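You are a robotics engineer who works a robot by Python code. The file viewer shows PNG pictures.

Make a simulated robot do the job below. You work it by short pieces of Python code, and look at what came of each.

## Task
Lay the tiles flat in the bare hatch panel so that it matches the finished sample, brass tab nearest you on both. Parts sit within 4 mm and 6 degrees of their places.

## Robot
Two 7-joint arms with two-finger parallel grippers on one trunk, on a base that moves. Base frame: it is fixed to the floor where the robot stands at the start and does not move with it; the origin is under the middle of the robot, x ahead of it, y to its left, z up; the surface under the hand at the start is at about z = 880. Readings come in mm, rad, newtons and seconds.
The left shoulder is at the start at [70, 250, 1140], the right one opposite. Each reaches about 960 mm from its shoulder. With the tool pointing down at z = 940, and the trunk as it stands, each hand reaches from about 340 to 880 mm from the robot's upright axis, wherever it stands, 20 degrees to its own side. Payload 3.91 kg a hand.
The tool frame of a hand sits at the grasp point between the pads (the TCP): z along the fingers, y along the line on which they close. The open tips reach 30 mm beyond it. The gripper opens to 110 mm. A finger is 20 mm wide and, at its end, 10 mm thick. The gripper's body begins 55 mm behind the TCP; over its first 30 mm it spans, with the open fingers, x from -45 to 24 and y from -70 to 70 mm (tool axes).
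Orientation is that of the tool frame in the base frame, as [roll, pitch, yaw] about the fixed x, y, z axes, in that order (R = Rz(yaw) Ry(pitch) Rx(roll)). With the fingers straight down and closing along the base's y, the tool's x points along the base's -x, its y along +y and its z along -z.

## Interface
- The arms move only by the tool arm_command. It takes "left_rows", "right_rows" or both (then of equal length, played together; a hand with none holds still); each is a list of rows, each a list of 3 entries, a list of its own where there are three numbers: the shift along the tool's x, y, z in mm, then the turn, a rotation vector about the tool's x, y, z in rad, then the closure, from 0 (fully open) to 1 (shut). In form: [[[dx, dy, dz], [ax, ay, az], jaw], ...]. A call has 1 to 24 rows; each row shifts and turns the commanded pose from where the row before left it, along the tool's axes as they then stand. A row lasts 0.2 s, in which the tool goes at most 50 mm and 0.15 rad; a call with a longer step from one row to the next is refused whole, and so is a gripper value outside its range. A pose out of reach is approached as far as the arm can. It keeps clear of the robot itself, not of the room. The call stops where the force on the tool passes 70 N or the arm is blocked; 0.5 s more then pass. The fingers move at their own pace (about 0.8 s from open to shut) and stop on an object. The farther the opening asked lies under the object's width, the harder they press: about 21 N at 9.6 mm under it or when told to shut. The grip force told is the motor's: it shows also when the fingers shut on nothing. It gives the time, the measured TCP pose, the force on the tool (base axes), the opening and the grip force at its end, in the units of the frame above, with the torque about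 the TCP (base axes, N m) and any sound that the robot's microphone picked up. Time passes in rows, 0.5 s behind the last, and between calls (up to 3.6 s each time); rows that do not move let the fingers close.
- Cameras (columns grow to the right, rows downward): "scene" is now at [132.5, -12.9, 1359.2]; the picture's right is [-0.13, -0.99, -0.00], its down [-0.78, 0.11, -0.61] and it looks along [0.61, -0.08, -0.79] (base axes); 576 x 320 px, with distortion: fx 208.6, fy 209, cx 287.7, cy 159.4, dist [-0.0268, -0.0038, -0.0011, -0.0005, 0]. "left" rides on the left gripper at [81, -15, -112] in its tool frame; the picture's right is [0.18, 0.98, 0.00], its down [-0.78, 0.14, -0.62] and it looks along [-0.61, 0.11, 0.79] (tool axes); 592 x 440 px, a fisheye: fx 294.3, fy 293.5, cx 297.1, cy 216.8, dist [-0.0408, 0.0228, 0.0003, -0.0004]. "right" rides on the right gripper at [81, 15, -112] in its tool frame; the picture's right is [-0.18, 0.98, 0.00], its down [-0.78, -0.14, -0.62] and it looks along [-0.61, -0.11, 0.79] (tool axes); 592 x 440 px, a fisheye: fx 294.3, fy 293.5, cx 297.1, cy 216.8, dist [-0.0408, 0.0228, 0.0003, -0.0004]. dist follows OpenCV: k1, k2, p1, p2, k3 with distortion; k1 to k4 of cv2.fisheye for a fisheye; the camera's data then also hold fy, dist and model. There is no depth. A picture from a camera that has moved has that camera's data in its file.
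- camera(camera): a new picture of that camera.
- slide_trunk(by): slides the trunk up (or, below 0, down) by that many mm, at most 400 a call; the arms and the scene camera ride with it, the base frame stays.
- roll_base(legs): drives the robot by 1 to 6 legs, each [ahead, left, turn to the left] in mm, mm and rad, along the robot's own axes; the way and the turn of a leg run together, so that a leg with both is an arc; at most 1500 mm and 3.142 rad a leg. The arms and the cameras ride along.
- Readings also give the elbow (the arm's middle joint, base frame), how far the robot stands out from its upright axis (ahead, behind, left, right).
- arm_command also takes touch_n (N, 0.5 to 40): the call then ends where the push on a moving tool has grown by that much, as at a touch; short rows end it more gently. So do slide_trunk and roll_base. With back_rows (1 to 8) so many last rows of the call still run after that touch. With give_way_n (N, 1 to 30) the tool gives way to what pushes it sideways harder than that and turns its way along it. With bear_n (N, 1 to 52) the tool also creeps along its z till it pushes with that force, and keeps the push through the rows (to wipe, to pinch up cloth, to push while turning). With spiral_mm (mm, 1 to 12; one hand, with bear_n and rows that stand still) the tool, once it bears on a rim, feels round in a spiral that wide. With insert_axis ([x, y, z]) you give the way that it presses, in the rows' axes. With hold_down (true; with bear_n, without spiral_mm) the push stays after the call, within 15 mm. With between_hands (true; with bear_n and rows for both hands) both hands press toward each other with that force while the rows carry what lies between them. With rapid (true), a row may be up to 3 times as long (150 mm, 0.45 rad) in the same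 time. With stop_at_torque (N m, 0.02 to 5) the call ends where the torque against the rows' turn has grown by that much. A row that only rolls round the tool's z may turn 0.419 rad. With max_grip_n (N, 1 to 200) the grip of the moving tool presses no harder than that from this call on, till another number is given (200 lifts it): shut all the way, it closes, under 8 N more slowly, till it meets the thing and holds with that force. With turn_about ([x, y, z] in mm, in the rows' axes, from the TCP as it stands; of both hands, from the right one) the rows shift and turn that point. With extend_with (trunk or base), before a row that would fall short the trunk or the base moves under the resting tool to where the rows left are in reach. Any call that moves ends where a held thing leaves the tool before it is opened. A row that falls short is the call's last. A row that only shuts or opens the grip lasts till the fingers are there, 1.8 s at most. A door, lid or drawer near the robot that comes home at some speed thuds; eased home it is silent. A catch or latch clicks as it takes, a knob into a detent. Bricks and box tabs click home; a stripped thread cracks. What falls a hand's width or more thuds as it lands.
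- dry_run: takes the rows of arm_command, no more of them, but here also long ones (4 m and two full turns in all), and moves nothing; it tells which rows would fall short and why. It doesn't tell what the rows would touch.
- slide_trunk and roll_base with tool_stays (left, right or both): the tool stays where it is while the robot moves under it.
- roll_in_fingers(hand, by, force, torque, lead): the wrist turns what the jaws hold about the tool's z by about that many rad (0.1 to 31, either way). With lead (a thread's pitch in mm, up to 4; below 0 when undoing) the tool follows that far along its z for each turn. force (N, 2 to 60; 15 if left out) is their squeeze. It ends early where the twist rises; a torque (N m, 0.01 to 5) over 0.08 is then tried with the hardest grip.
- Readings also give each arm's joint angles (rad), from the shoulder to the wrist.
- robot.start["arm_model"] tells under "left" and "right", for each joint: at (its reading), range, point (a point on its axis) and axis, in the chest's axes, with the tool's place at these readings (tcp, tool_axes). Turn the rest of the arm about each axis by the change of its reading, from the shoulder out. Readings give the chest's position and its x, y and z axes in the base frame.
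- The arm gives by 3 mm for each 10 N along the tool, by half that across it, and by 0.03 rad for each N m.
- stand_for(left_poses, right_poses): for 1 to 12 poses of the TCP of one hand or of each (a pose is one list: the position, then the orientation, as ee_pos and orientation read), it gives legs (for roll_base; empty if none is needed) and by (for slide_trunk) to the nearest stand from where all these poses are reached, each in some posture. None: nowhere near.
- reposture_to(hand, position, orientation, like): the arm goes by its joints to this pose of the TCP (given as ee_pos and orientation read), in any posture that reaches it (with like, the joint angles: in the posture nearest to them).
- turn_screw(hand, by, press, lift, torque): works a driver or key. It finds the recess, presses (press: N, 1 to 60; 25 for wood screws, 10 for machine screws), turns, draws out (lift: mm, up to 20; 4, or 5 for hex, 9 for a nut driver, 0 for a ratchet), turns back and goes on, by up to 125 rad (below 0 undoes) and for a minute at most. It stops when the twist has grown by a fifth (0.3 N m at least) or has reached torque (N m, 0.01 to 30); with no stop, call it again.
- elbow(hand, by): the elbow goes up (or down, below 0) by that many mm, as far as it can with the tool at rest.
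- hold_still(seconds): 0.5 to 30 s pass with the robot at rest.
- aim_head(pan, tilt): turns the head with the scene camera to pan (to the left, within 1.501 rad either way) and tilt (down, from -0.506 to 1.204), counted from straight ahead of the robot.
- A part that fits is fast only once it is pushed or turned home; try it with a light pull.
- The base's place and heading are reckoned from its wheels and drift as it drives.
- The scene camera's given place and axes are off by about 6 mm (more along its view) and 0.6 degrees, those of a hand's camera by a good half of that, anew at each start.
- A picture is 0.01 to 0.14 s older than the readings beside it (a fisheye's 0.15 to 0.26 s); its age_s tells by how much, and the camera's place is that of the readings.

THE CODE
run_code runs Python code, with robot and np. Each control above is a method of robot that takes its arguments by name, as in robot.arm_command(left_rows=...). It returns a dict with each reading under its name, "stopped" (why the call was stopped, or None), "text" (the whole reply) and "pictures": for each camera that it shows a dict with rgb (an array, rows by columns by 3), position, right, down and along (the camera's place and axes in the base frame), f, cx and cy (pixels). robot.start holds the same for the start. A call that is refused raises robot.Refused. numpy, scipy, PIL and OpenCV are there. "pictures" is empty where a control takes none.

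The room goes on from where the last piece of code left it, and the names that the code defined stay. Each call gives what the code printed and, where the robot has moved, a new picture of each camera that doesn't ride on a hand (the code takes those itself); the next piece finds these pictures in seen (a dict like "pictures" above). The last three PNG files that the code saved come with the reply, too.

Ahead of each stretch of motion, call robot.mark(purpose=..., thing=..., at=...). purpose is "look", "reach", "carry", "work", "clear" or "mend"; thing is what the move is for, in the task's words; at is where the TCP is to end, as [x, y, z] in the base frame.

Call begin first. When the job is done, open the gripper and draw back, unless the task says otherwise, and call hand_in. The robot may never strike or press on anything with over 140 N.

Request:
begin()

```text
The code runs in /workdir/runs/start0.
time_s: 0.0
left_ee_pos: [610.3, -39.0, 1178.6]
left_orientation: [3.14, -0.003, -3.141]
left_ft_force: [0.7, 0.0, -0.3]
left_moment: [-0.02, 0.04, -0.05]
left_opening: 109.8
left_grasp_force: 0.0
left_joint angles: [1.733, 0.084, -1.171, 1.236, 1.592, -2.012, 1.189]
left_elbow: [466.0, 265.2, 1210.7]
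right_ee_pos: [348.6, -411.7, 1198.5]
right_orientation: [3.139, -0.001, 3.141]
right_ft_force: [-0.5, 0.8, 0.3]
right_moment: [-0.01, -0.02, 0.0]
right_opening: 110.2
right_grasp_force: 0.1
right_joint angles: [0.258, 1.993, 0.267, 2.145, -0.923, 1.758, -2.503]
right_elbow: [46.4, -612.6, 1306.9]
trunk travel left (down, up): [-575.0, 365.0]
robot x, y, heading: [-0.7, 1.2, 0.003]
stands out: [663.0, 290.0, 345.0, 701.0]
chest position: [3.1, -2.4, 1139.1]
chest axes: [[1.0, 0.0, -0.0032], [0.0, 1.0, 0.0017], [0.0032, -0.0017, 1.0]]
head pan, tilt: [-0.134, 0.906]
at 0 s; pictures: scene
```

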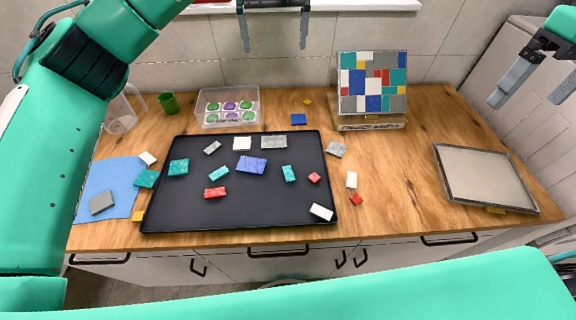

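```python
import cv2, json
from PIL import Image
print({k:(v if k not in('pictures','text') else '...') for k,v in robot.start.items()})
P=robot.start['pictures']
print(P.keys())
for k,p in P.items(): print(k,{a:b for a,b in p.items() if a!='rgb'})
im=P['scene']['rgb']
Image.fromarray(im).resize((576*3,320*3),Image.BICUBIC).save('s0.png')
l=robot.camera(camera='left'); r=robot.camera(camera='right')
print(l['text'])
Image.fromarray(l['pictures']['left']['rgb']).resize((1184,880),Image.BICUBIC).save('l0.png')
Image.fromarray(r['pictures']['right']['rgb']).resize((1184,880),Image.BICUBIC).save('r0.png')
print({a:b for a,b in l['pictures']['left'].items() if a!='rgb'})
print({a:b for a,b in r['pictures']['right'].items() if a!='rgb'})
```

```text
{'stopped': None, 'text': '...', 'time_s': 0.0, 'left_ee_pos': [610.3, -39.0, 1178.6], 'left_orientation': [3.14, -0.003, -3.141], 'left_ft_force': [0.7, 0.0, -0.3], 'left_moment': [-0.02, 0.04, -0.05], 'left_opening': 109.8, 'left_grasp_force': 0.0, 'left_joint angles': [1.733, 0.084, -1.171, 1.236, 1.592, -2.012, 1.189], 'left_elbow': [466.0, 265.2, 1210.7], 'right_ee_pos': [348.6, -411.7, 1198.5], 'right_orientation': [3.139, -0.001, 3.141], 'right_ft_force': [-0.5, 0.8, 0.3], 'right_moment': [-0.01, -0.02, 0.0], 'right_opening': 110.2, 'right_grasp_force': 0.1, 'right_joint angles': [0.258, 1.993, 0.267, 2.145, -0.923, 1.758, -2.503], 'right_elbow': [46.4, -612.6, 1306.9], 'trunk travel left (down, up)': [-575.0, 365.0], 'robot x, y, heading': [-0.7, 1.2, 0.003], 'stands out': [663.0, 290.0, 345.0, 701.0], 'chest position': [3.1, -2.4, 1139.1], 'chest axes': [[1.0, 0.0, -0.0032], [0.0, 1.0, 0.0017], [0.0032, -0.0017, 1.0]], 'head pan, tilt': [-0.134, 0.906], 'pictures': '...', 'arm_model': {'left': {'at': [1.73241, 0.0843, -1.17024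, 1.23552, 1.59174, -2.01167, 1.18874], 'range': [[-1.15192, 2.96706], [-0.40143, 2.56563], [-2.56563, 2.56563], [0.03491, 2.51327], [-2.86234, 2.86234], [-2.00713, 2.00713], [-3.00197, 3.00197]], 'point': [[66.4, 176.4, 0.2], [66.4, 252.0, 0.1], [184.3, 262.1, 19.7], [459.8, 267.5, 73.4], [518.0, 175.9, 124.8], [602.3, -35.0, 233.1], [602.6, -35.1, 178.1]], 'axis': [[0.0, -1.0, 0.0017], [-0.164, 0.0017, 0.9865], [-0.983, -0.0845, -0.1633], [0.1834, -0.3901, -0.9023], [-0.3353, 0.838, -0.4305], [-0.9277, -0.3733, -0.004], [-0.0052, 0.0023, 1.0]], 'slides': [False, False, False, False, False, False, False], 'tcp': [603.3, -35.4, 43.1], 'tool_axes': [[-1.0, -0.0005, -0.0052], [-0.0005, 1.0, -0.0023], [0.0052, -0.0023, -1.0]]}, 'right': {'at': [0.25779, 1.99299, 0.26791, 2.14571, -0.92415, 1.7572, -2.50228], 'range': [[-1.15192, 2.96706], [-0.40143, 2.56563], [-2.56563, 2.56563], [0.03491, 2.51327], [-2.86234, 2.86234], [-2.00713, 2.00713], [-3.00197, 3.00197]], 'point': [[66.4, -172.4, 0.8], [66.4, -248.0, 1.0], [53.7, -357.4, 48.7], [41.4, -610.4, 169.6], [142.3, -555.0, 203.8], [340.4, -407.2, 251.2], [340.7, -407.4, 196.2]], 'axis': [[0.0, -1.0, 0.0017], [-0.9661, -0.0004, -0.258], [-0.1057, -0.9115, 0.3975], [-0.4827, 0.3965, 0.7809], [0.7872, 0.5873, 0.1883], [-0.5972, 0.802, -0.0048], [0.0053, -0.0021, -1.0]], 'slides': [False, False, False, False, False, False, False], 'tcp': [341.4, -407.6, 61.2], 'tool_axes': [[-1.0, -0.0007, -0.0053], [-0.0007, 1.0, -0.0021], [0.0053, -0.0021, -1.0]]}}}
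dict_keys(['scene', 'right', 'left'])
scene {'position': array([ 132.5,  -12.9, 1359.2]), 'right': array([-0.134 , -0.991 , -0.0013]), 'down': array([-0.782 ,  0.1065, -0.6142]), 'along': array([ 0.6088, -0.0813, -0.7892]), 'f': 208.6, 'cx': 287.7, 'cy': 159.4, 'fy': 209.0, 'dist': array([-0.0268, -0.0038, -0.0011, -0.0005,  0.    ]), 'model': 'radial', 'age_s': 0.086}
right {'position': array([ 268.9, -397.9, 1309. ]), 'right': array([ 1.786e-01,  9.839e-01, -1.000e-04]), 'down': array([ 0.7758, -0.1408,  0.6151]), 'along': array([ 0.6052, -0.1099, -0.7884]), 'f': 294.3, 'cx': 297.1, 'cy': 216.8, 'fy': 293.5, 'dist': array([-0.0408,  0.0228,  0.0003, -0.0004]), 'model': 'fisheye', 'age_s': 0.217}
left {'position': array([ 529.1,  -54.1, 1289.7]), 'right': array([-0.1789,  0.9839,  0.0014]), 'down': array([0.7768, 0.1403, 0.6139]), 'along': array([ 0.6038,  0.1109, -0.7894]), 'f': 294.3, 'cx': 297.1, 'cy': 216.8, 'fy': 293.5, 'dist': array([-0.0408,  0.0228,  0.0003, -0.0004]), 'model': 'fisheye', 'age_s': 0.182}
taken
{'position': array([ 529.1,  -54.1, 1289.7]), 'right': array([-0.1789,  0.9839,  0.0014]), 'down': array([0.7768, 0.1403, 0.6139]), 'along': array([ 0.6038,  0.1109, -0.7894]), 'f': 294.3, 'cx': 297.1, 'cy': 216.8, 'fy': 293.5, 'dist': array([-0.0408,  0.0228,  0.0003, -0.0004]), 'model': 'fisheye', 'age_s': 0.182}
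{'position': array([ 268.9, -397.9, 1309. ]), 'right': array([ 1.786e-01,  9.839e-01, -1.000e-04]), 'down': array([ 0.7758, -0.1408,  0.6151]), 'along': array([ 0.6052, -0.1099, -0.7884]), 'f': 294.3, 'cx': 297.1, 'cy': 216.8, 'fy': 293.5, 'dist': array([-0.0408,  0.0228,  0.0003, -0.0004]), 'model': 'fisheye', 'age_s': 0.217}
at 0 s; pictures: s0.png, l0.png, r0.png
```

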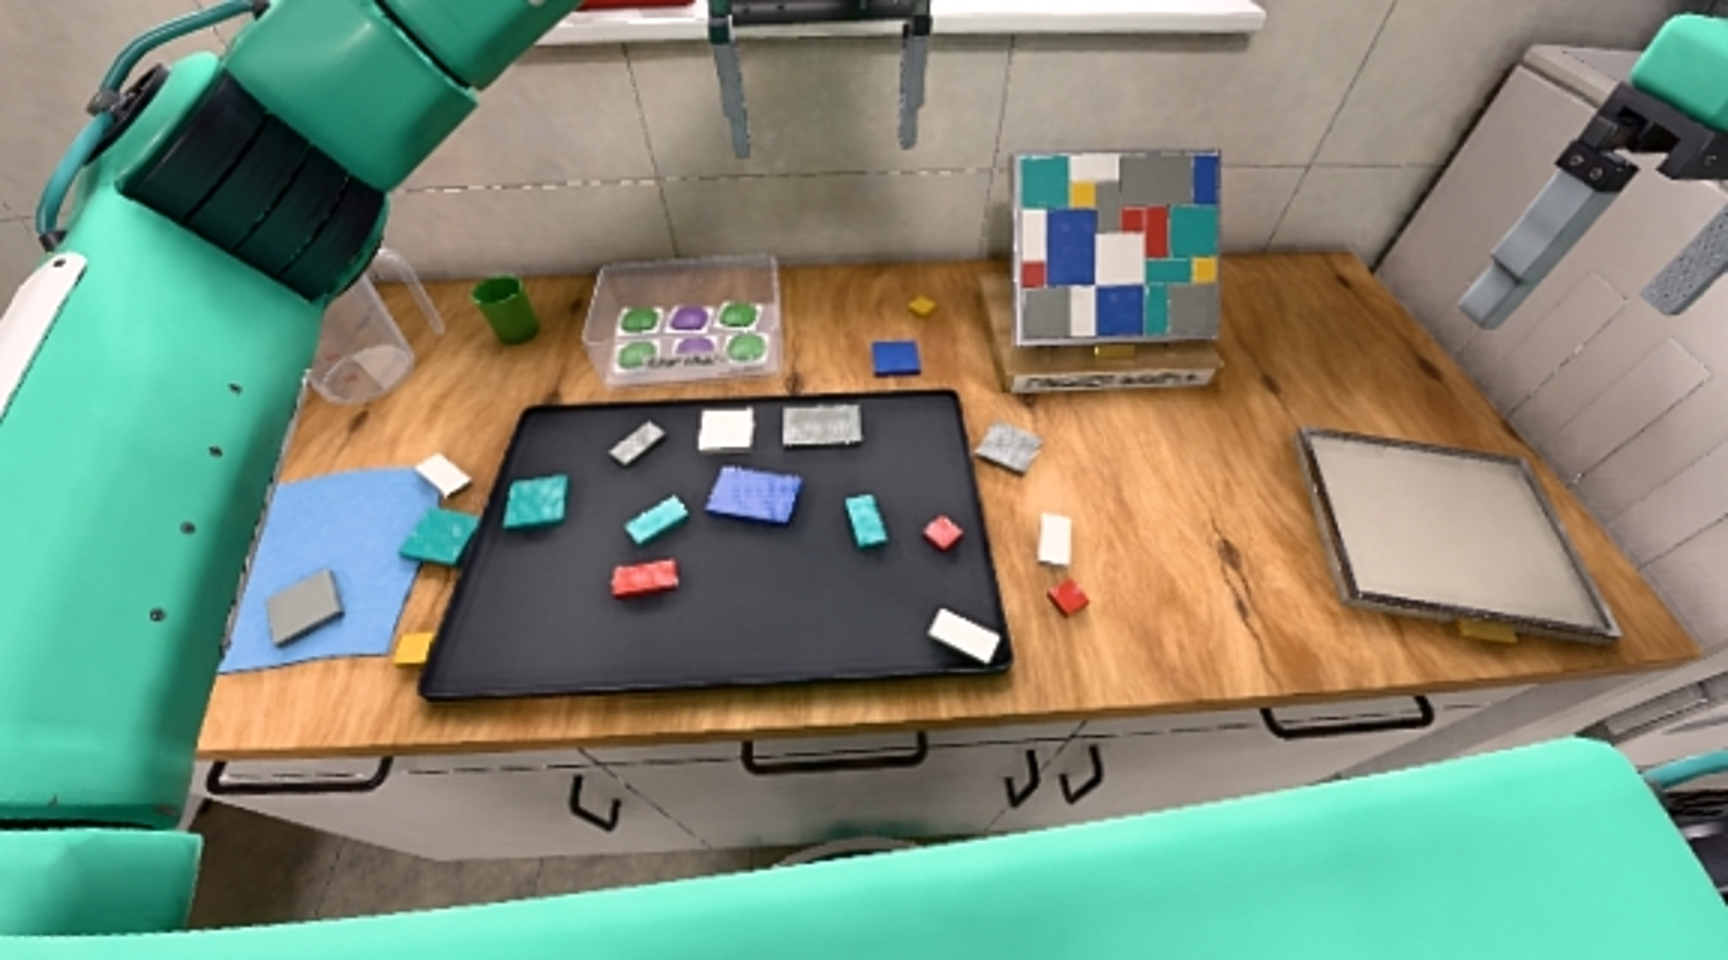

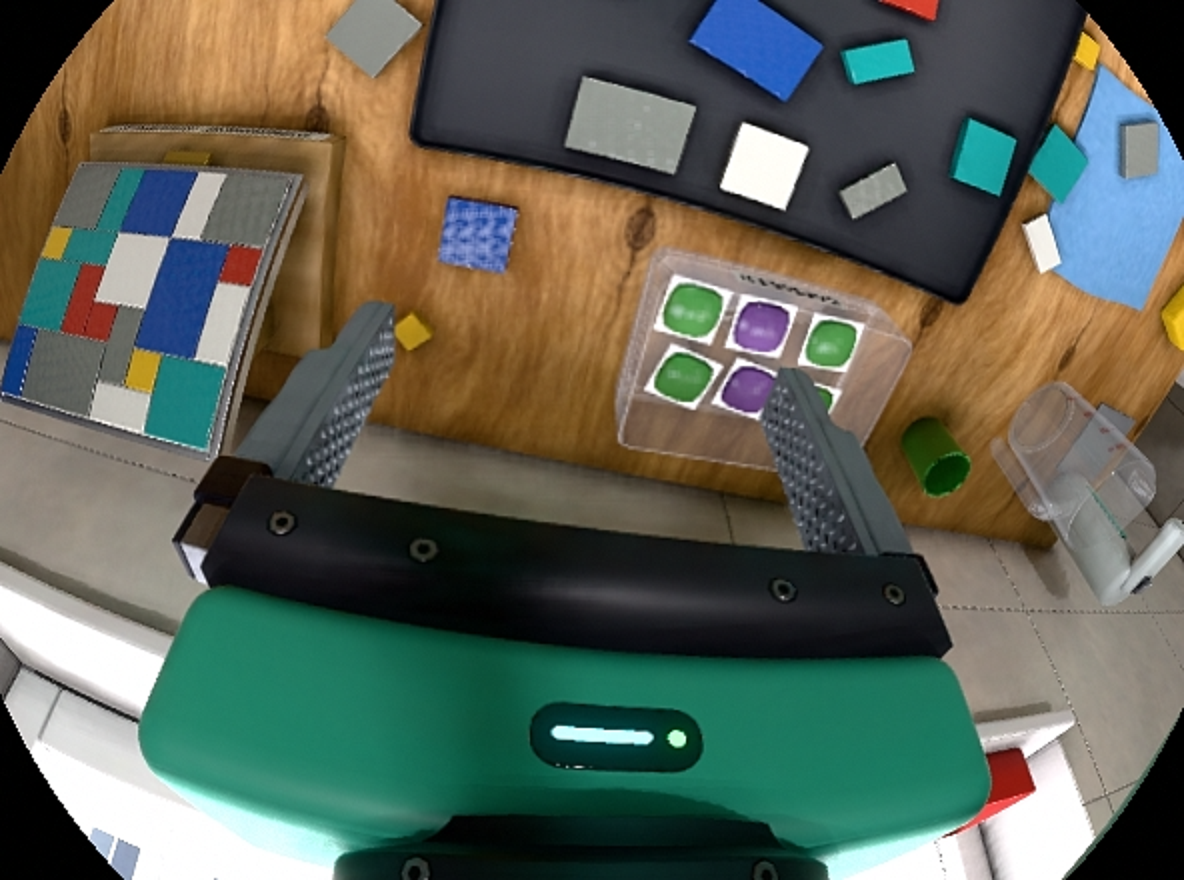

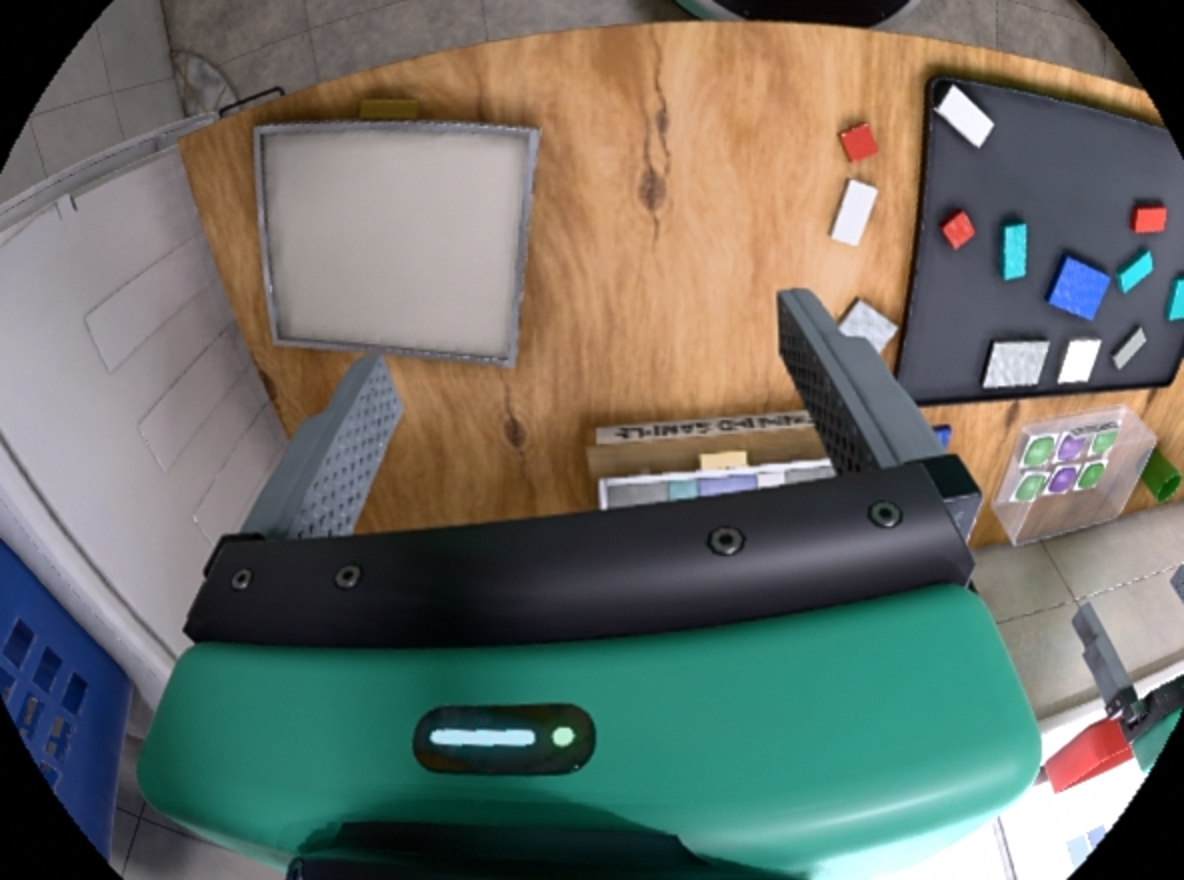

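```python
lib = r'''
import numpy as np, cv2
from PIL import Image, ImageDraw
from scipy.spatial.transform import Rotation as Rot
def camR(p):
    R=np.array([p['right'],p['down'],p['along']],float)
    u,s,vt=np.linalg.svd(R); return u@vt
def proj(p,X):
    X=np.asarray(X,float); sh=X.shape[:-1]
    c=(X.reshape(-1,3)-p['position'])@camR(p).T
    d=p['dist']
    if p['model']=='fisheye':
        r=np.hypot(c[:,0],c[:,1])+1e-12; th=np.arctan2(r,c[:,2])
        td=th*(1+d[0]*th**2+d[1]*th**4+d[2]*th**6+d[3]*th**8)
        x=td*c[:,0]/r; y=td*c[:,1]/r
    else:
        z=np.maximum(c[:,2],1e-3)
        a=c[:,0]/z; b=c[:,1]/z; r2=np.minimum(a*a+b*b,4.0)
        k=1+d[0]*r2+d[1]*r2**2+d[4]*r2**3
        x=a*k+2*d[2]*a*b+d[3]*(r2+2*a*a); y=b*k+d[2]*(r2+2*b*b)+2*d[3]*a*b
    return np.stack([p['f']*x+p['cx'],p['fy']*y+p['cy']],-1).reshape(sh+(2,))
def ray(p,uv):
    uv=np.asarray(uv,float); sh=uv.shape[:-1]; uv=uv.reshape(-1,2)
    x=(uv[:,0]-p['cx'])/p['f']; y=(uv[:,1]-p['cy'])/p['fy']; d=p['dist']
    if p['model']=='fisheye':
        td=np.hypot(x,y)+1e-12; th=td.copy()
        for i in range(20): th=td/(1+d[0]*th**2+d[1]*th**4+d[2]*th**6+d[3]*th**8)
        c=np.stack([np.sin(th)*x/td,np.sin(th)*y/td,np.cos(th)],-1)
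    else:
        a,b=x.copy(),y.copy()
        for i in range(30):
            r2=a*a+b*b;k=1+d[0]*r2+d[1]*r2**2+d[4]*r2**3
            a,b=(x-2*d[2]*a*b-d[3]*(r2+2*a*a))/k,(y-d[2]*(r2+2*b*b)-2*d[3]*a*b)/k
        c=np.stack([a,b,np.ones_like(a)],-1); c/=np.linalg.norm(c,axis=1)[:,None]
    return (c@camR(p)).reshape(sh+(3,))
def back(p,uv,z):
    r=ray(p,uv); t=(z-p['position'][2])/r[...,2]
    return p['position']+r*t[...,None]
def tri(ps,uvs):
    A=np.zeros((3,3));b=np.zeros(3)
    for p,uv in zip(ps,uvs):
        r=ray(p,uv);M=np.eye(3)-np.outer(r,r);A+=M;b+=M@p['position']
    X=np.linalg.solve(A,b)
    return X,[np.round(proj(p,X)-uv,1) for p,uv in zip(ps,uvs)]
def warp(p,O,U,V,w,h,s):
    # pixel (i,j) -> O+U*i/s+V*j/s
    i,j=np.meshgrid(np.arange(int(w*s))/s,np.arange(int(h*s))/s)
    X=np.asarray(O,float)+i[...,None]*np.asarray(U,float)+j[...,None]*np.asarray(V,float)
    uv=proj(p,X).astype(np.float32)
    return cv2.remap(p['rgb'],uv[...,0],uv[...,1],cv2.INTER_CUBIC)
def top(p,x0,x1,y0,y1,z,s,grid=50):
    # up=+x, left=+y
    im=warp(p,[x1,y1,z],[0,-1,0],[-1,0,0],y1-y0,x1-x0,s).copy()
    if grid:
        for x in np.arange(np.ceil(x0/grid)*grid,x1,grid):
            j=int(round((x1-x)*s)); cv2.line(im,(0,j),(10,j),(255,255,0),1); cv2.putText(im,str(int(x)),(12,j+4),0,0.4,(255,255,0),1)
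        for y in np.arange(np.ceil(y0/grid)*grid,y1,grid):
            i=int(round((y1-y)*s)); cv2.line(im,(i,0),(i,10),(255,255,0),1); cv2.putText(im,str(int(y)),(i-12,22),0,0.4,(255,255,0),1)
    return im
def save(im,n): Image.fromarray(im).save(n)
def crop(p,u0,v0,u1,v1,s):
    return cv2.resize(p['rgb'][v0:v1,u0:u1],None,fx=s,fy=s,interpolation=cv2.INTER_CUBIC)
'''
open('lib.py','w').write(lib); exec(lib)
S0=P['scene'];L0=l['pictures']['left'];R0=r['pictures']['right']
save(top(S0,300,900,-800,600,885,1.3),'a.png')
save(top(L0,300,900,-800,600,885,1.3),'b.png')
save(top(R0,300,900,-800,600,885,1.3),'c.png')
```

```text
at 0 s; pictures: a.png, b.png, c.png
```

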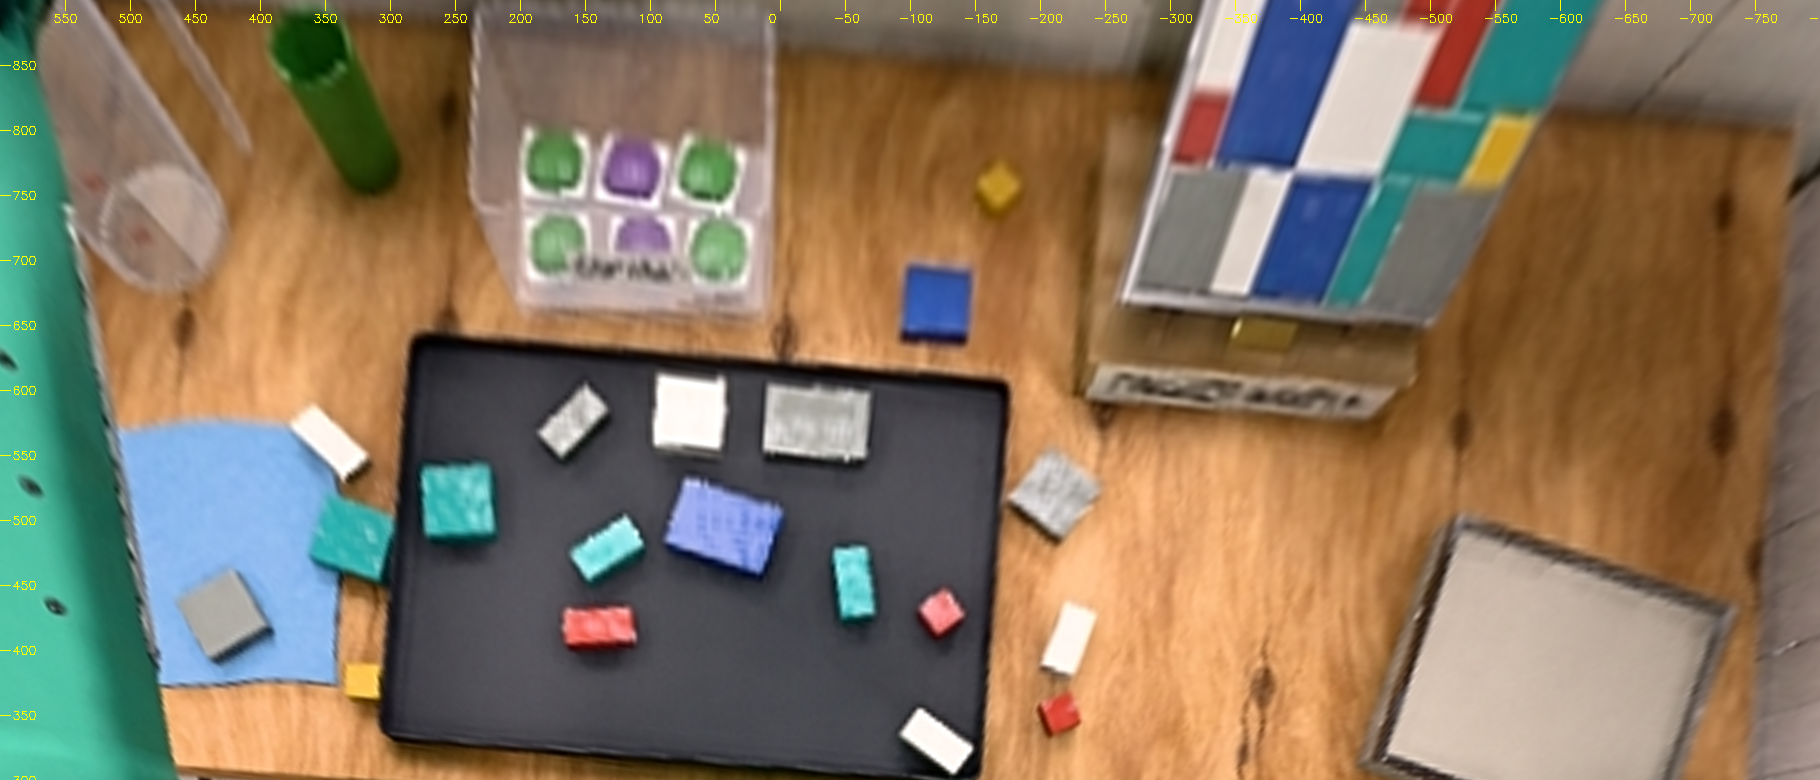

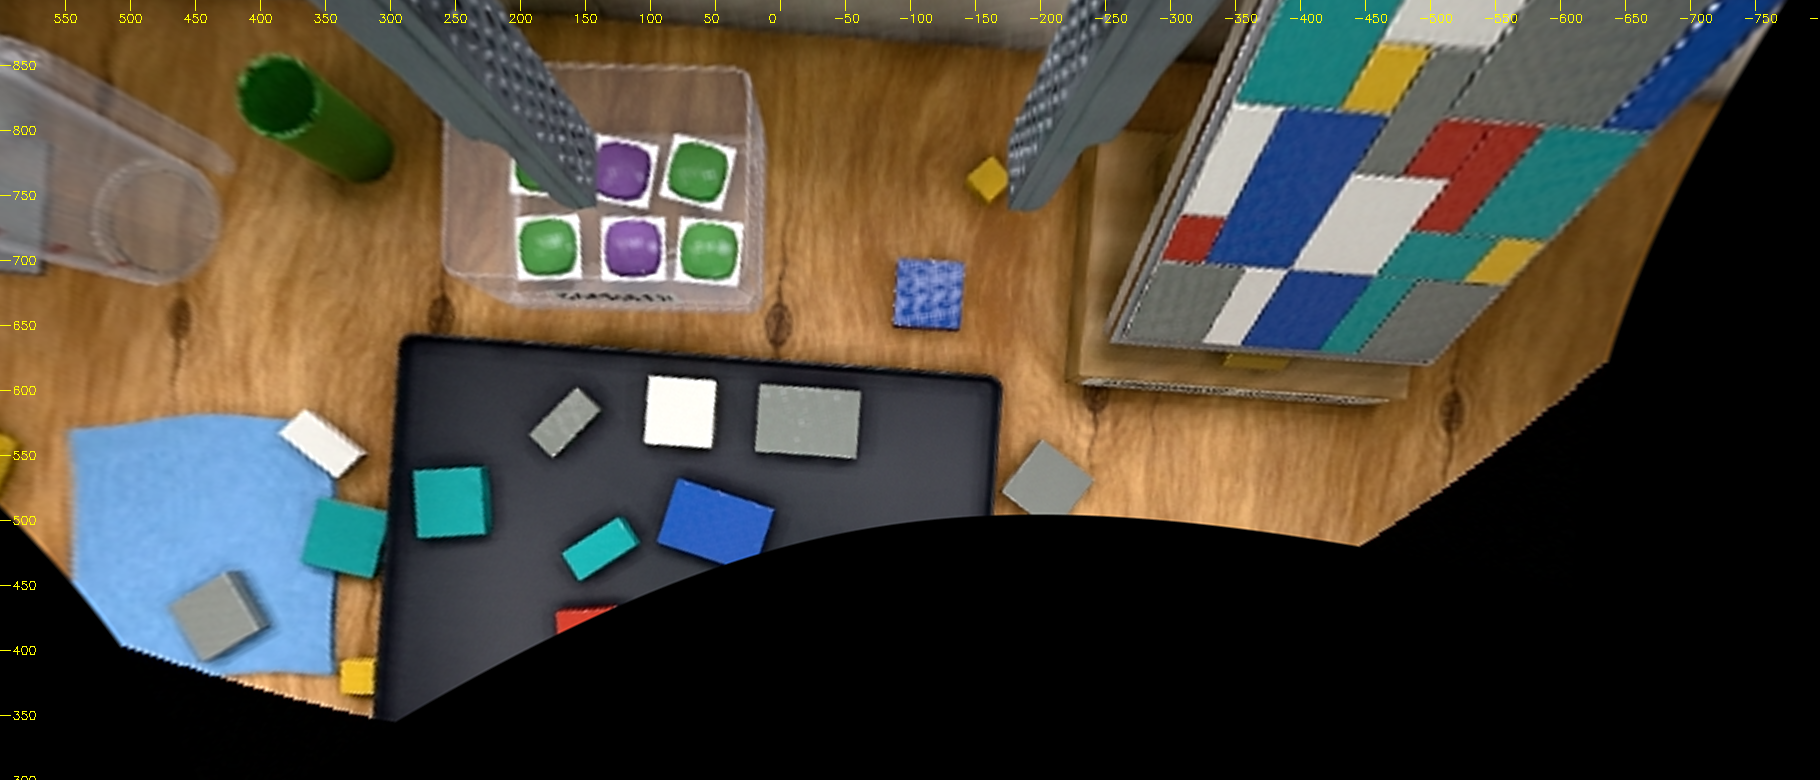

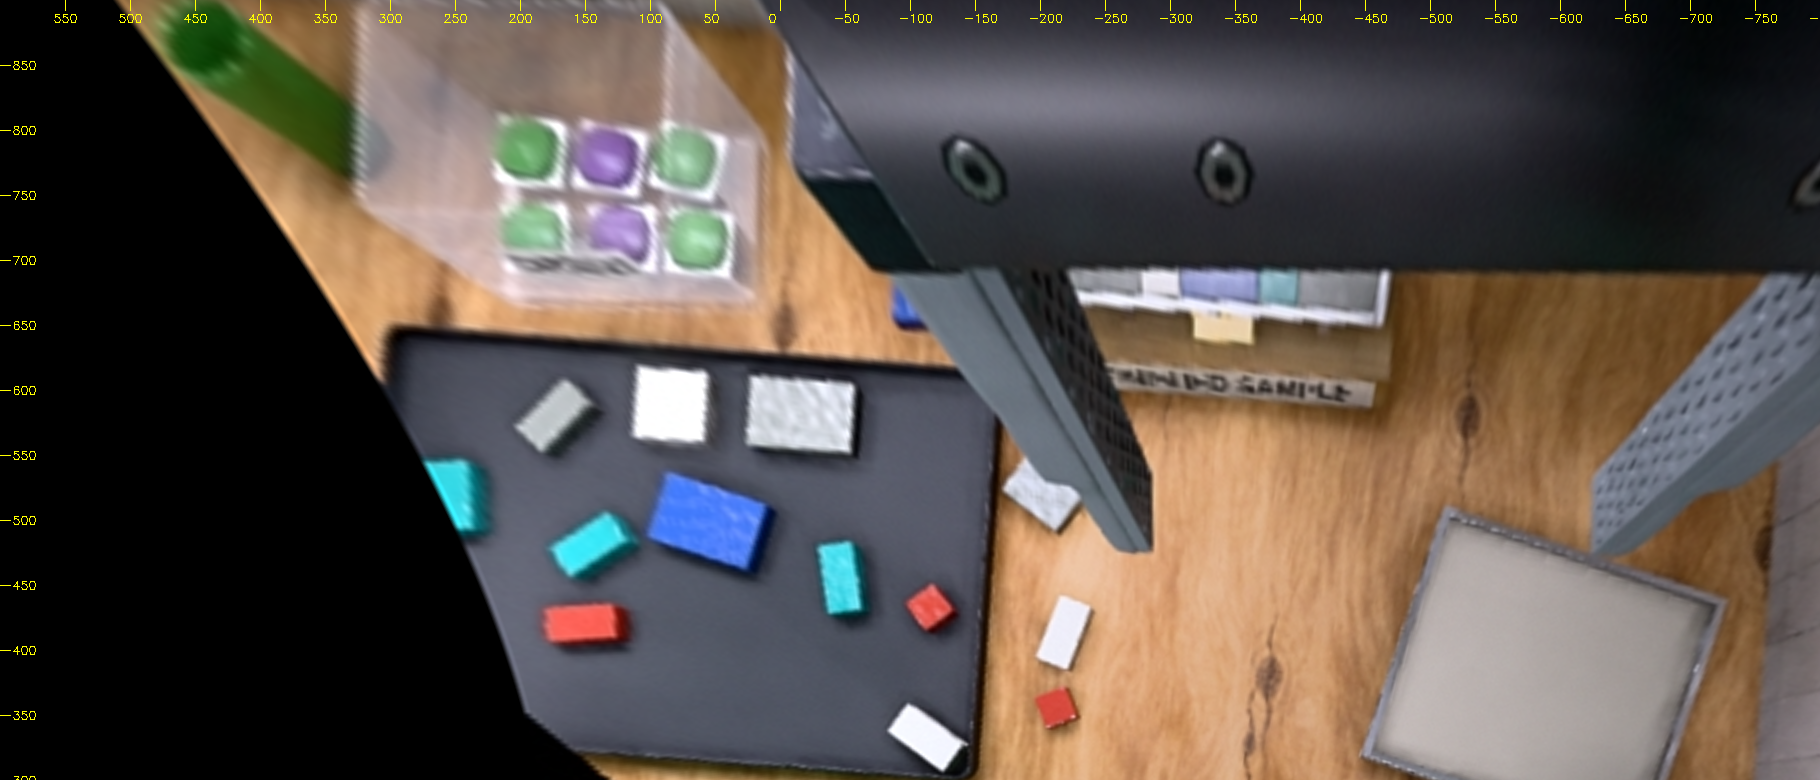

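```python
save(np.hstack([crop(S0,330,40,420,140,8), crop(L0,0,60,180,240,1)[:1,:1].repeat(800,0).repeat(10,1), cv2.resize(L0['rgb'][60:240,0:180][::-1,::-1],(800,800),interpolation=cv2.INTER_CUBIC)]),'a.png')
save(crop(R0,110,35,290,200,6),'b.png')
save(crop(L0,440,0,592,320,4)[::-1,::-1],'c.png')
```

```text
at 0 s; pictures: a.png, b.png, c.png
```

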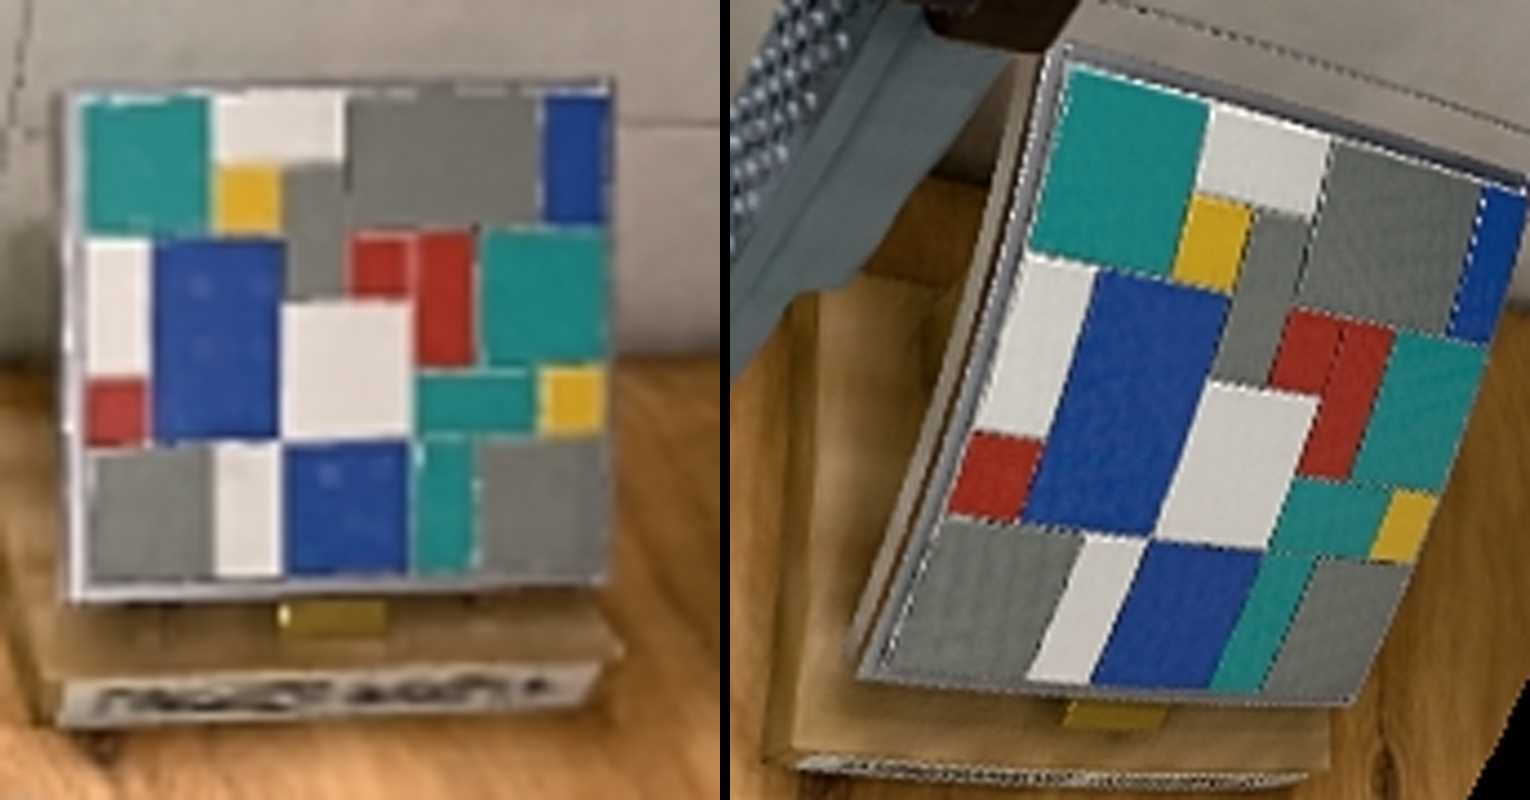

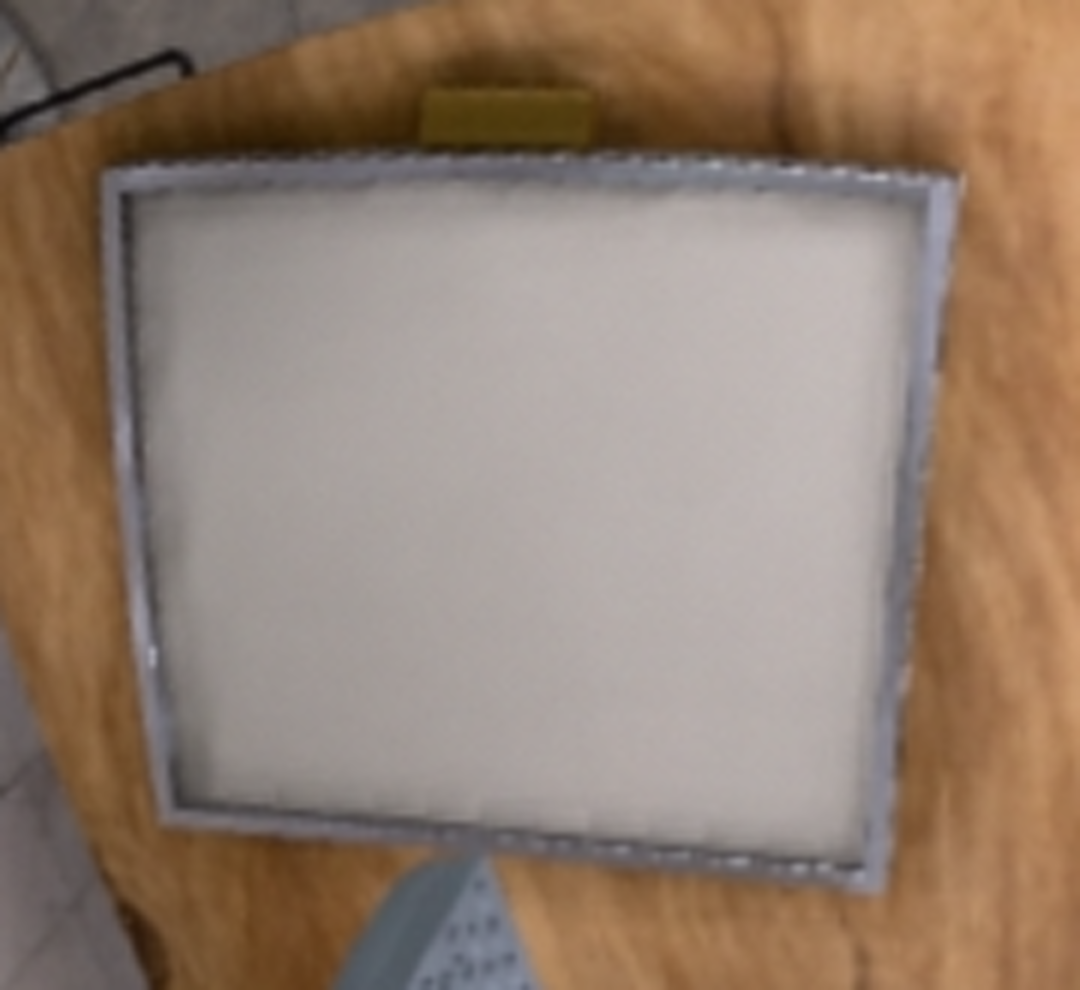

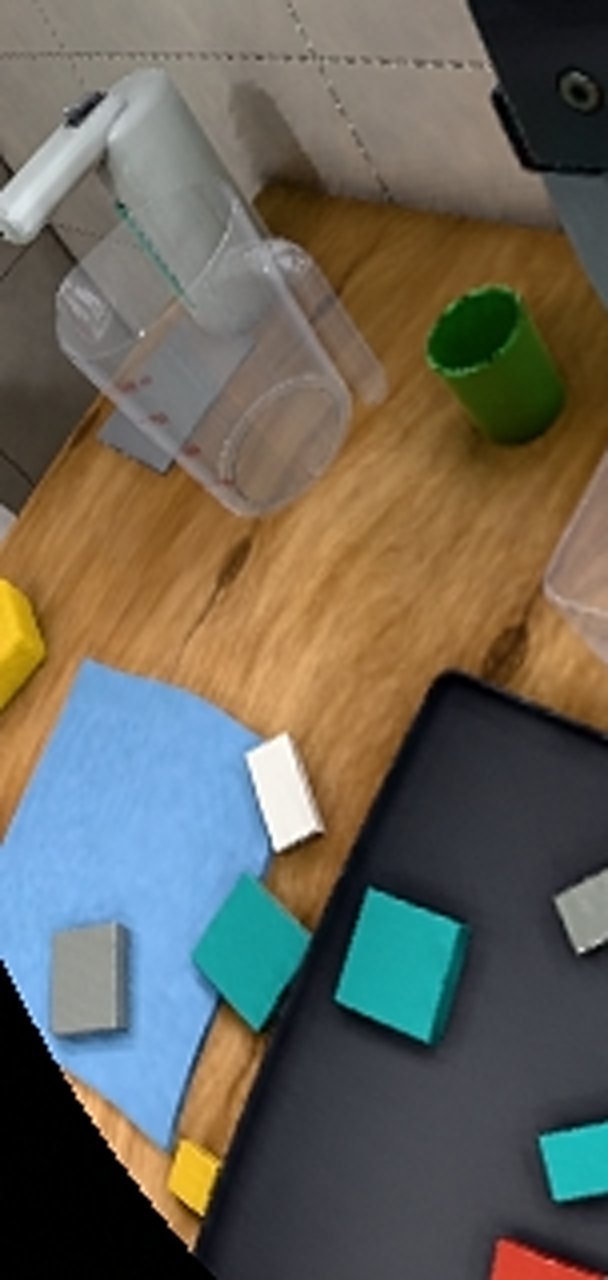

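```python
robot.mark(purpose="look",thing="tiles and the bare hatch panel",at=[348.6,-411.7,1198.5])
a=robot.aim_head(pan=0.85,tilt=0.75)
S1=a['pictures']['scene'] if a['pictures'] else robot.camera(camera='scene')['pictures']['scene']
print(a['text'])
a=robot.aim_head(pan=-0.75,tilt=0.8)
S2=a['pictures']['scene'] if a['pictures'] else robot.camera(camera='scene')['pictures']['scene']
save(cv2.resize(S1['rgb'],None,fx=3,fy=3,interpolation=cv2.INTER_CUBIC),'a.png')
save(cv2.resize(S2['rgb'],None,fx=3,fy=3,interpolation=cv2.INTER_CUBIC),'b.png')
```

```text
time_s: 1.7
left_ee_pos: [610.4, -38.8, 1178.7]
left_orientation: [3.14, -0.003, -3.141]
left_ft_force: [0.2, 0.0, -0.7]
left_moment: [0.0, -0.03, 0.0]
left_opening: 109.8
left_grasp_force: 0.0
left_joint angles: [1.733, 0.084, -1.171, 1.234, 1.592, -2.012, 1.189]
left_elbow: [466.0, 265.2, 1210.7]
right_ee_pos: [348.7, -411.6, 1198.4]
right_orientation: [3.139, -0.001, 3.141]
right_ft_force: [0.0, 0.4, -0.4]
right_moment: [-0.01, 0.03, -0.02]
right_opening: 110.2
right_grasp_force: 0.0
right_joint angles: [0.257, 1.993, 0.267, 2.145, -0.923, 1.758, -2.503]
right_elbow: [46.4, -612.6, 1306.9]
trunk travel left (down, up): [-575.0, 365.0]
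robot x, y, heading: [-0.7, 1.2, 0.003]
stands out: [663.0, 290.0, 345.0, 701.0]
chest position: [3.1, -2.4, 1139.1]
chest axes: [[1.0, 0.0, -0.0032], [0.0, 1.0, 0.0017], [0.0032, -0.0017, 1.0]]
head pan, tilt: [0.848, 0.75]
at 4 s; pictures: scene, a.png, b.png
```

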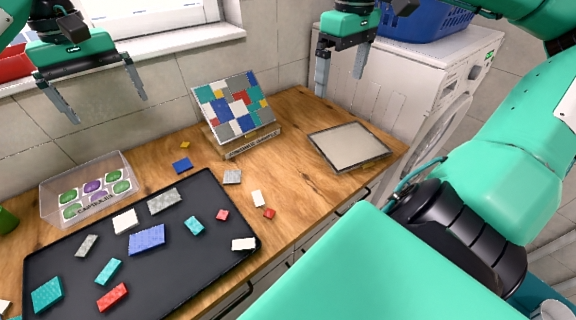

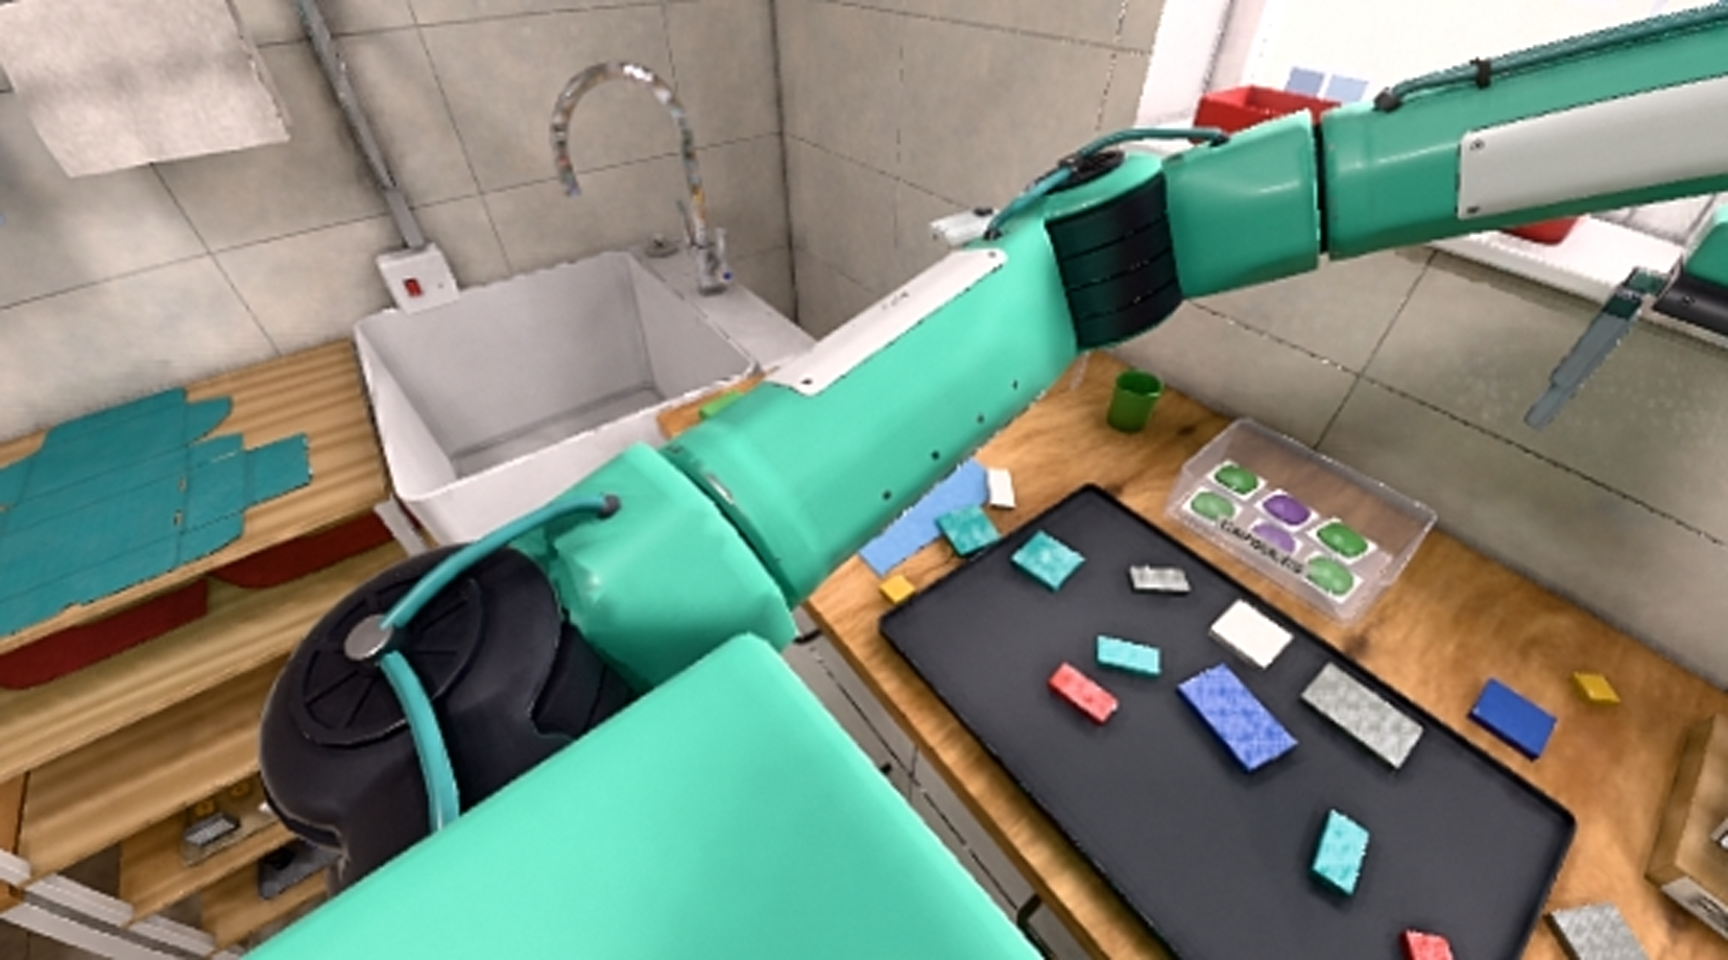

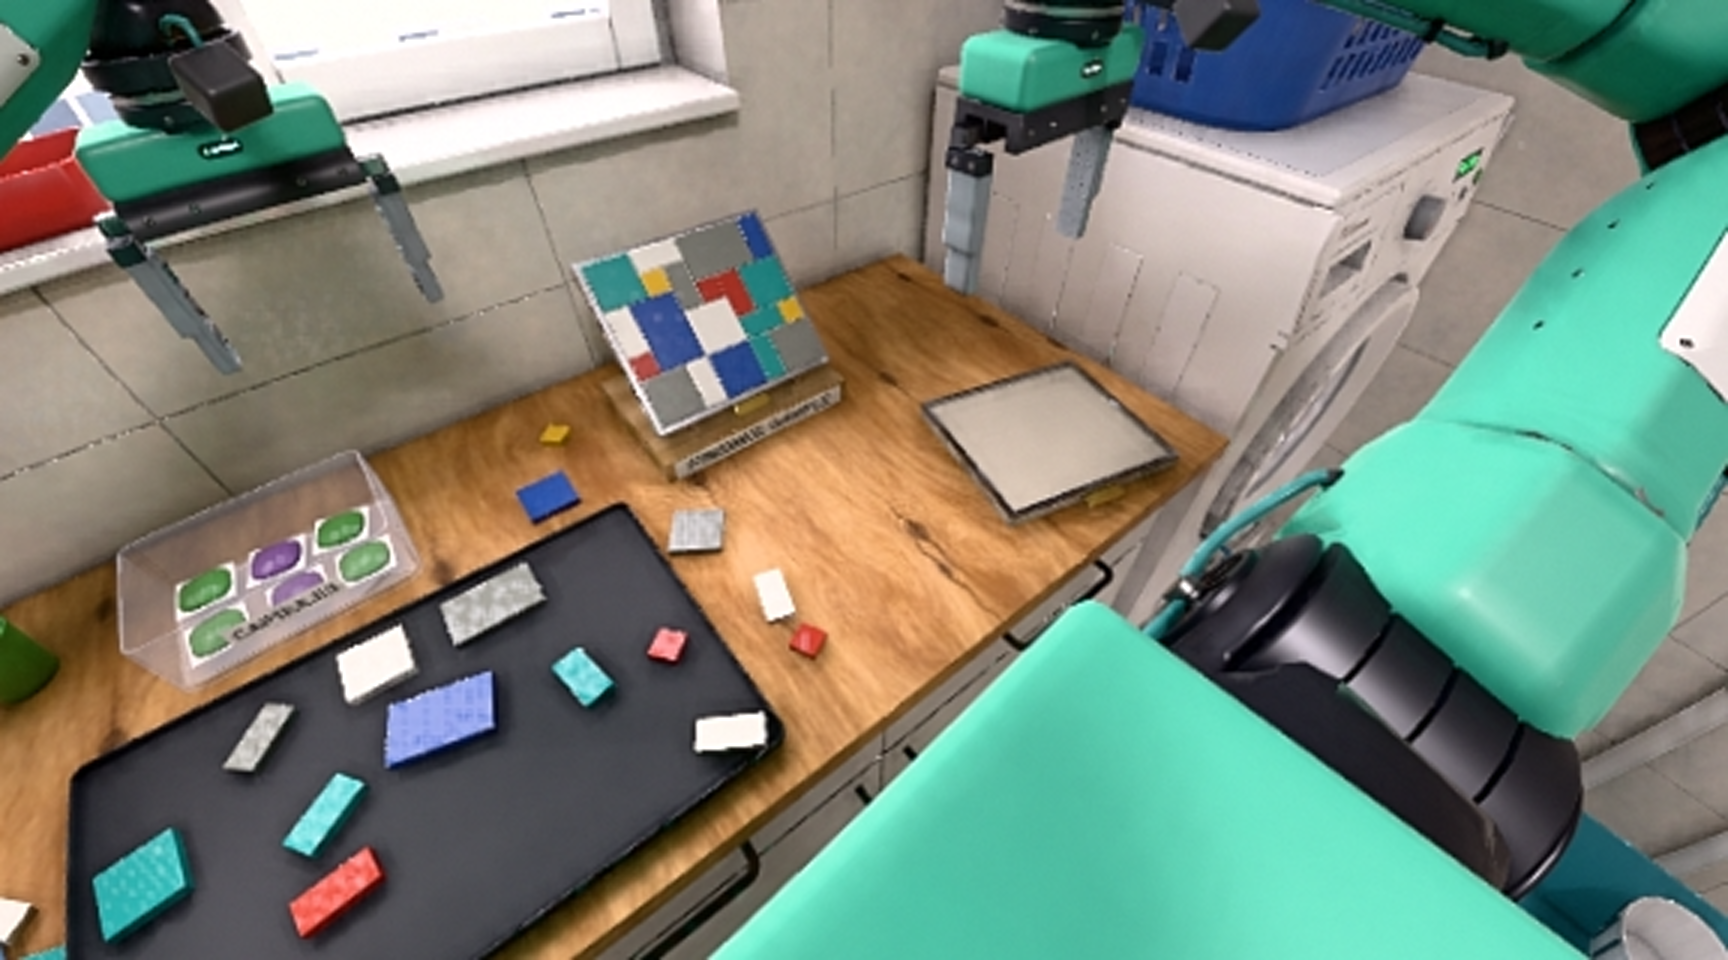

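```python
def c3(x,y): return np.array([(x+.5)/3-.5,(y+.5)/3-.5])
def c2(x,y): return np.array([(x+.5)/2-.5,(y+.5)/2-.5])
# counter corners
print('counter right front',back(S2,c3(1228,440),880),back(R0,c2(180,143),880),'right back',back(S2,c3(900,254),880))
print(tri([S2,R0],[c3(1228,440),c2(180,143)]))
# washer side emboss corners
print('emboss',tri([S2,R0],[c3(1218,282),c2(85,320)]), tri([S2,R0],[c3(1142,254),c2(138,430)]))
# panel outer corners
for a_,b_ in [((1178,456),(255,127)),((1012,520),(541,128)),((920,406),(514,366)),((1069,362),(273,344))]:
    print('panel',tri([S2,R0],[c3(*a_),c2(*b_)]))
# sample corners
for a_,b_ in [((573,264),(215,457)),((663,436),(302,176)),((830,362),(80,164)),((755,210),(0,398))]:
    print('sample',tri([S2,L0],[c3(*a_),c2(*b_)]))
def onplane_y(p,uv,y):
    r_=ray(p,uv);return p['position']+r_*(y-p['position'][1])/r_[1]
for y in(-780,-800,-820):
    print(y,onplane_y(S2,c3(1338,200),y),onplane_y(S2,c3(940,75),y),onplane_y(S2,c3(1270,128),y-60))
print('left end',back(S1,c3(660,415),880))
import math
def pose(x,y,z,yaw): return [x,y,z,math.pi,0,math.pi+yaw]
print(robot.stand_for(right_poses=[pose(430,430,920,0),pose(378,322,920,0),pose(560,350,920,0),pose(760,-165,920,0),pose(410,-695,920,0),pose(290,-660,920,0)])['text'])
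```

```text
counter right front [ 218.62573001 -736.62657986  880.        ] [ 230.86267541 -744.25812373  880.        ] right back [ 803.07651902 -781.74418481  880.        ]
(array([ 225.94199002, -765.56537342,  856.73121738]), [array([-1. ,  0.1]), array([-1.4, -0.9])])
emboss (array([ 317.15907009, -787.14705947, 1021.62034052]), [array([-0.9,  0.2]), array([-1.5, -0.7])]) (array([ 426.48053999, -821.8990808 , 1004.16202428]), [array([-1. , -0.1]), array([-1.4, -1.2])])
panel (array([ 247.1858917 , -666.64187096,  879.82144155]), [array([-0.5, -0. ]), array([-0.8, -0.6])])
panel (array([ 315.67177684, -446.00608169,  888.01552223]), [array([-0.9, -0.3]), array([-1.1, -1.5])])
panel (array([ 505.51089537, -511.52795116,  886.11770489]), [array([-0.8, -0.6]), array([-0.9, -1.8])])
panel (array([ 441.12817637, -738.10789519,  873.18142894]), [array([-0.5, -0.2]), array([-0.7, -0.8])])
sample (array([ 768.93648266, -252.24270454, 1056.6968476 ]), [array([-0.3,  0.8]), array([-1.7,  1. ])])
sample (array([ 630.36614934, -241.30697512,  915.67373173]), [array([-0.4,  0.5]), array([-1.4,  0.3])])
sample (array([ 614.38622356, -466.89130902,  913.53198764]), [array([ 0.1, -0.2]), array([ 0.4, -0.2])])
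sample (array([ 754.29078569, -475.75515575, 1055.6525584 ]), [array([ 0. , -0.1]), array([ 0.1, -0.1])])
-780 [ 241.3178798  -780.         1139.58902609] [ 742.59237272 -780.         1151.40467024] [ 341.3524452 -840.        1166.4662854]
-800 [ 244.78552474 -800.         1133.24339548] [ 759.98624334 -800.         1145.38729756] [ 347.11863177 -860.         1161.29809166]
-820 [ 248.25316969 -820.         1126.89776486] [ 777.38011395 -820.         1139.36992488] [ 352.88481834 -880.         1156.12989793]
left end [341.11250954 727.3488426  880.        ]
legs: [[0.0, 75.0, 0.0], [0.0, 0.0, 0.524]]
by: 0.0
at 4 s; pictures: scene
```

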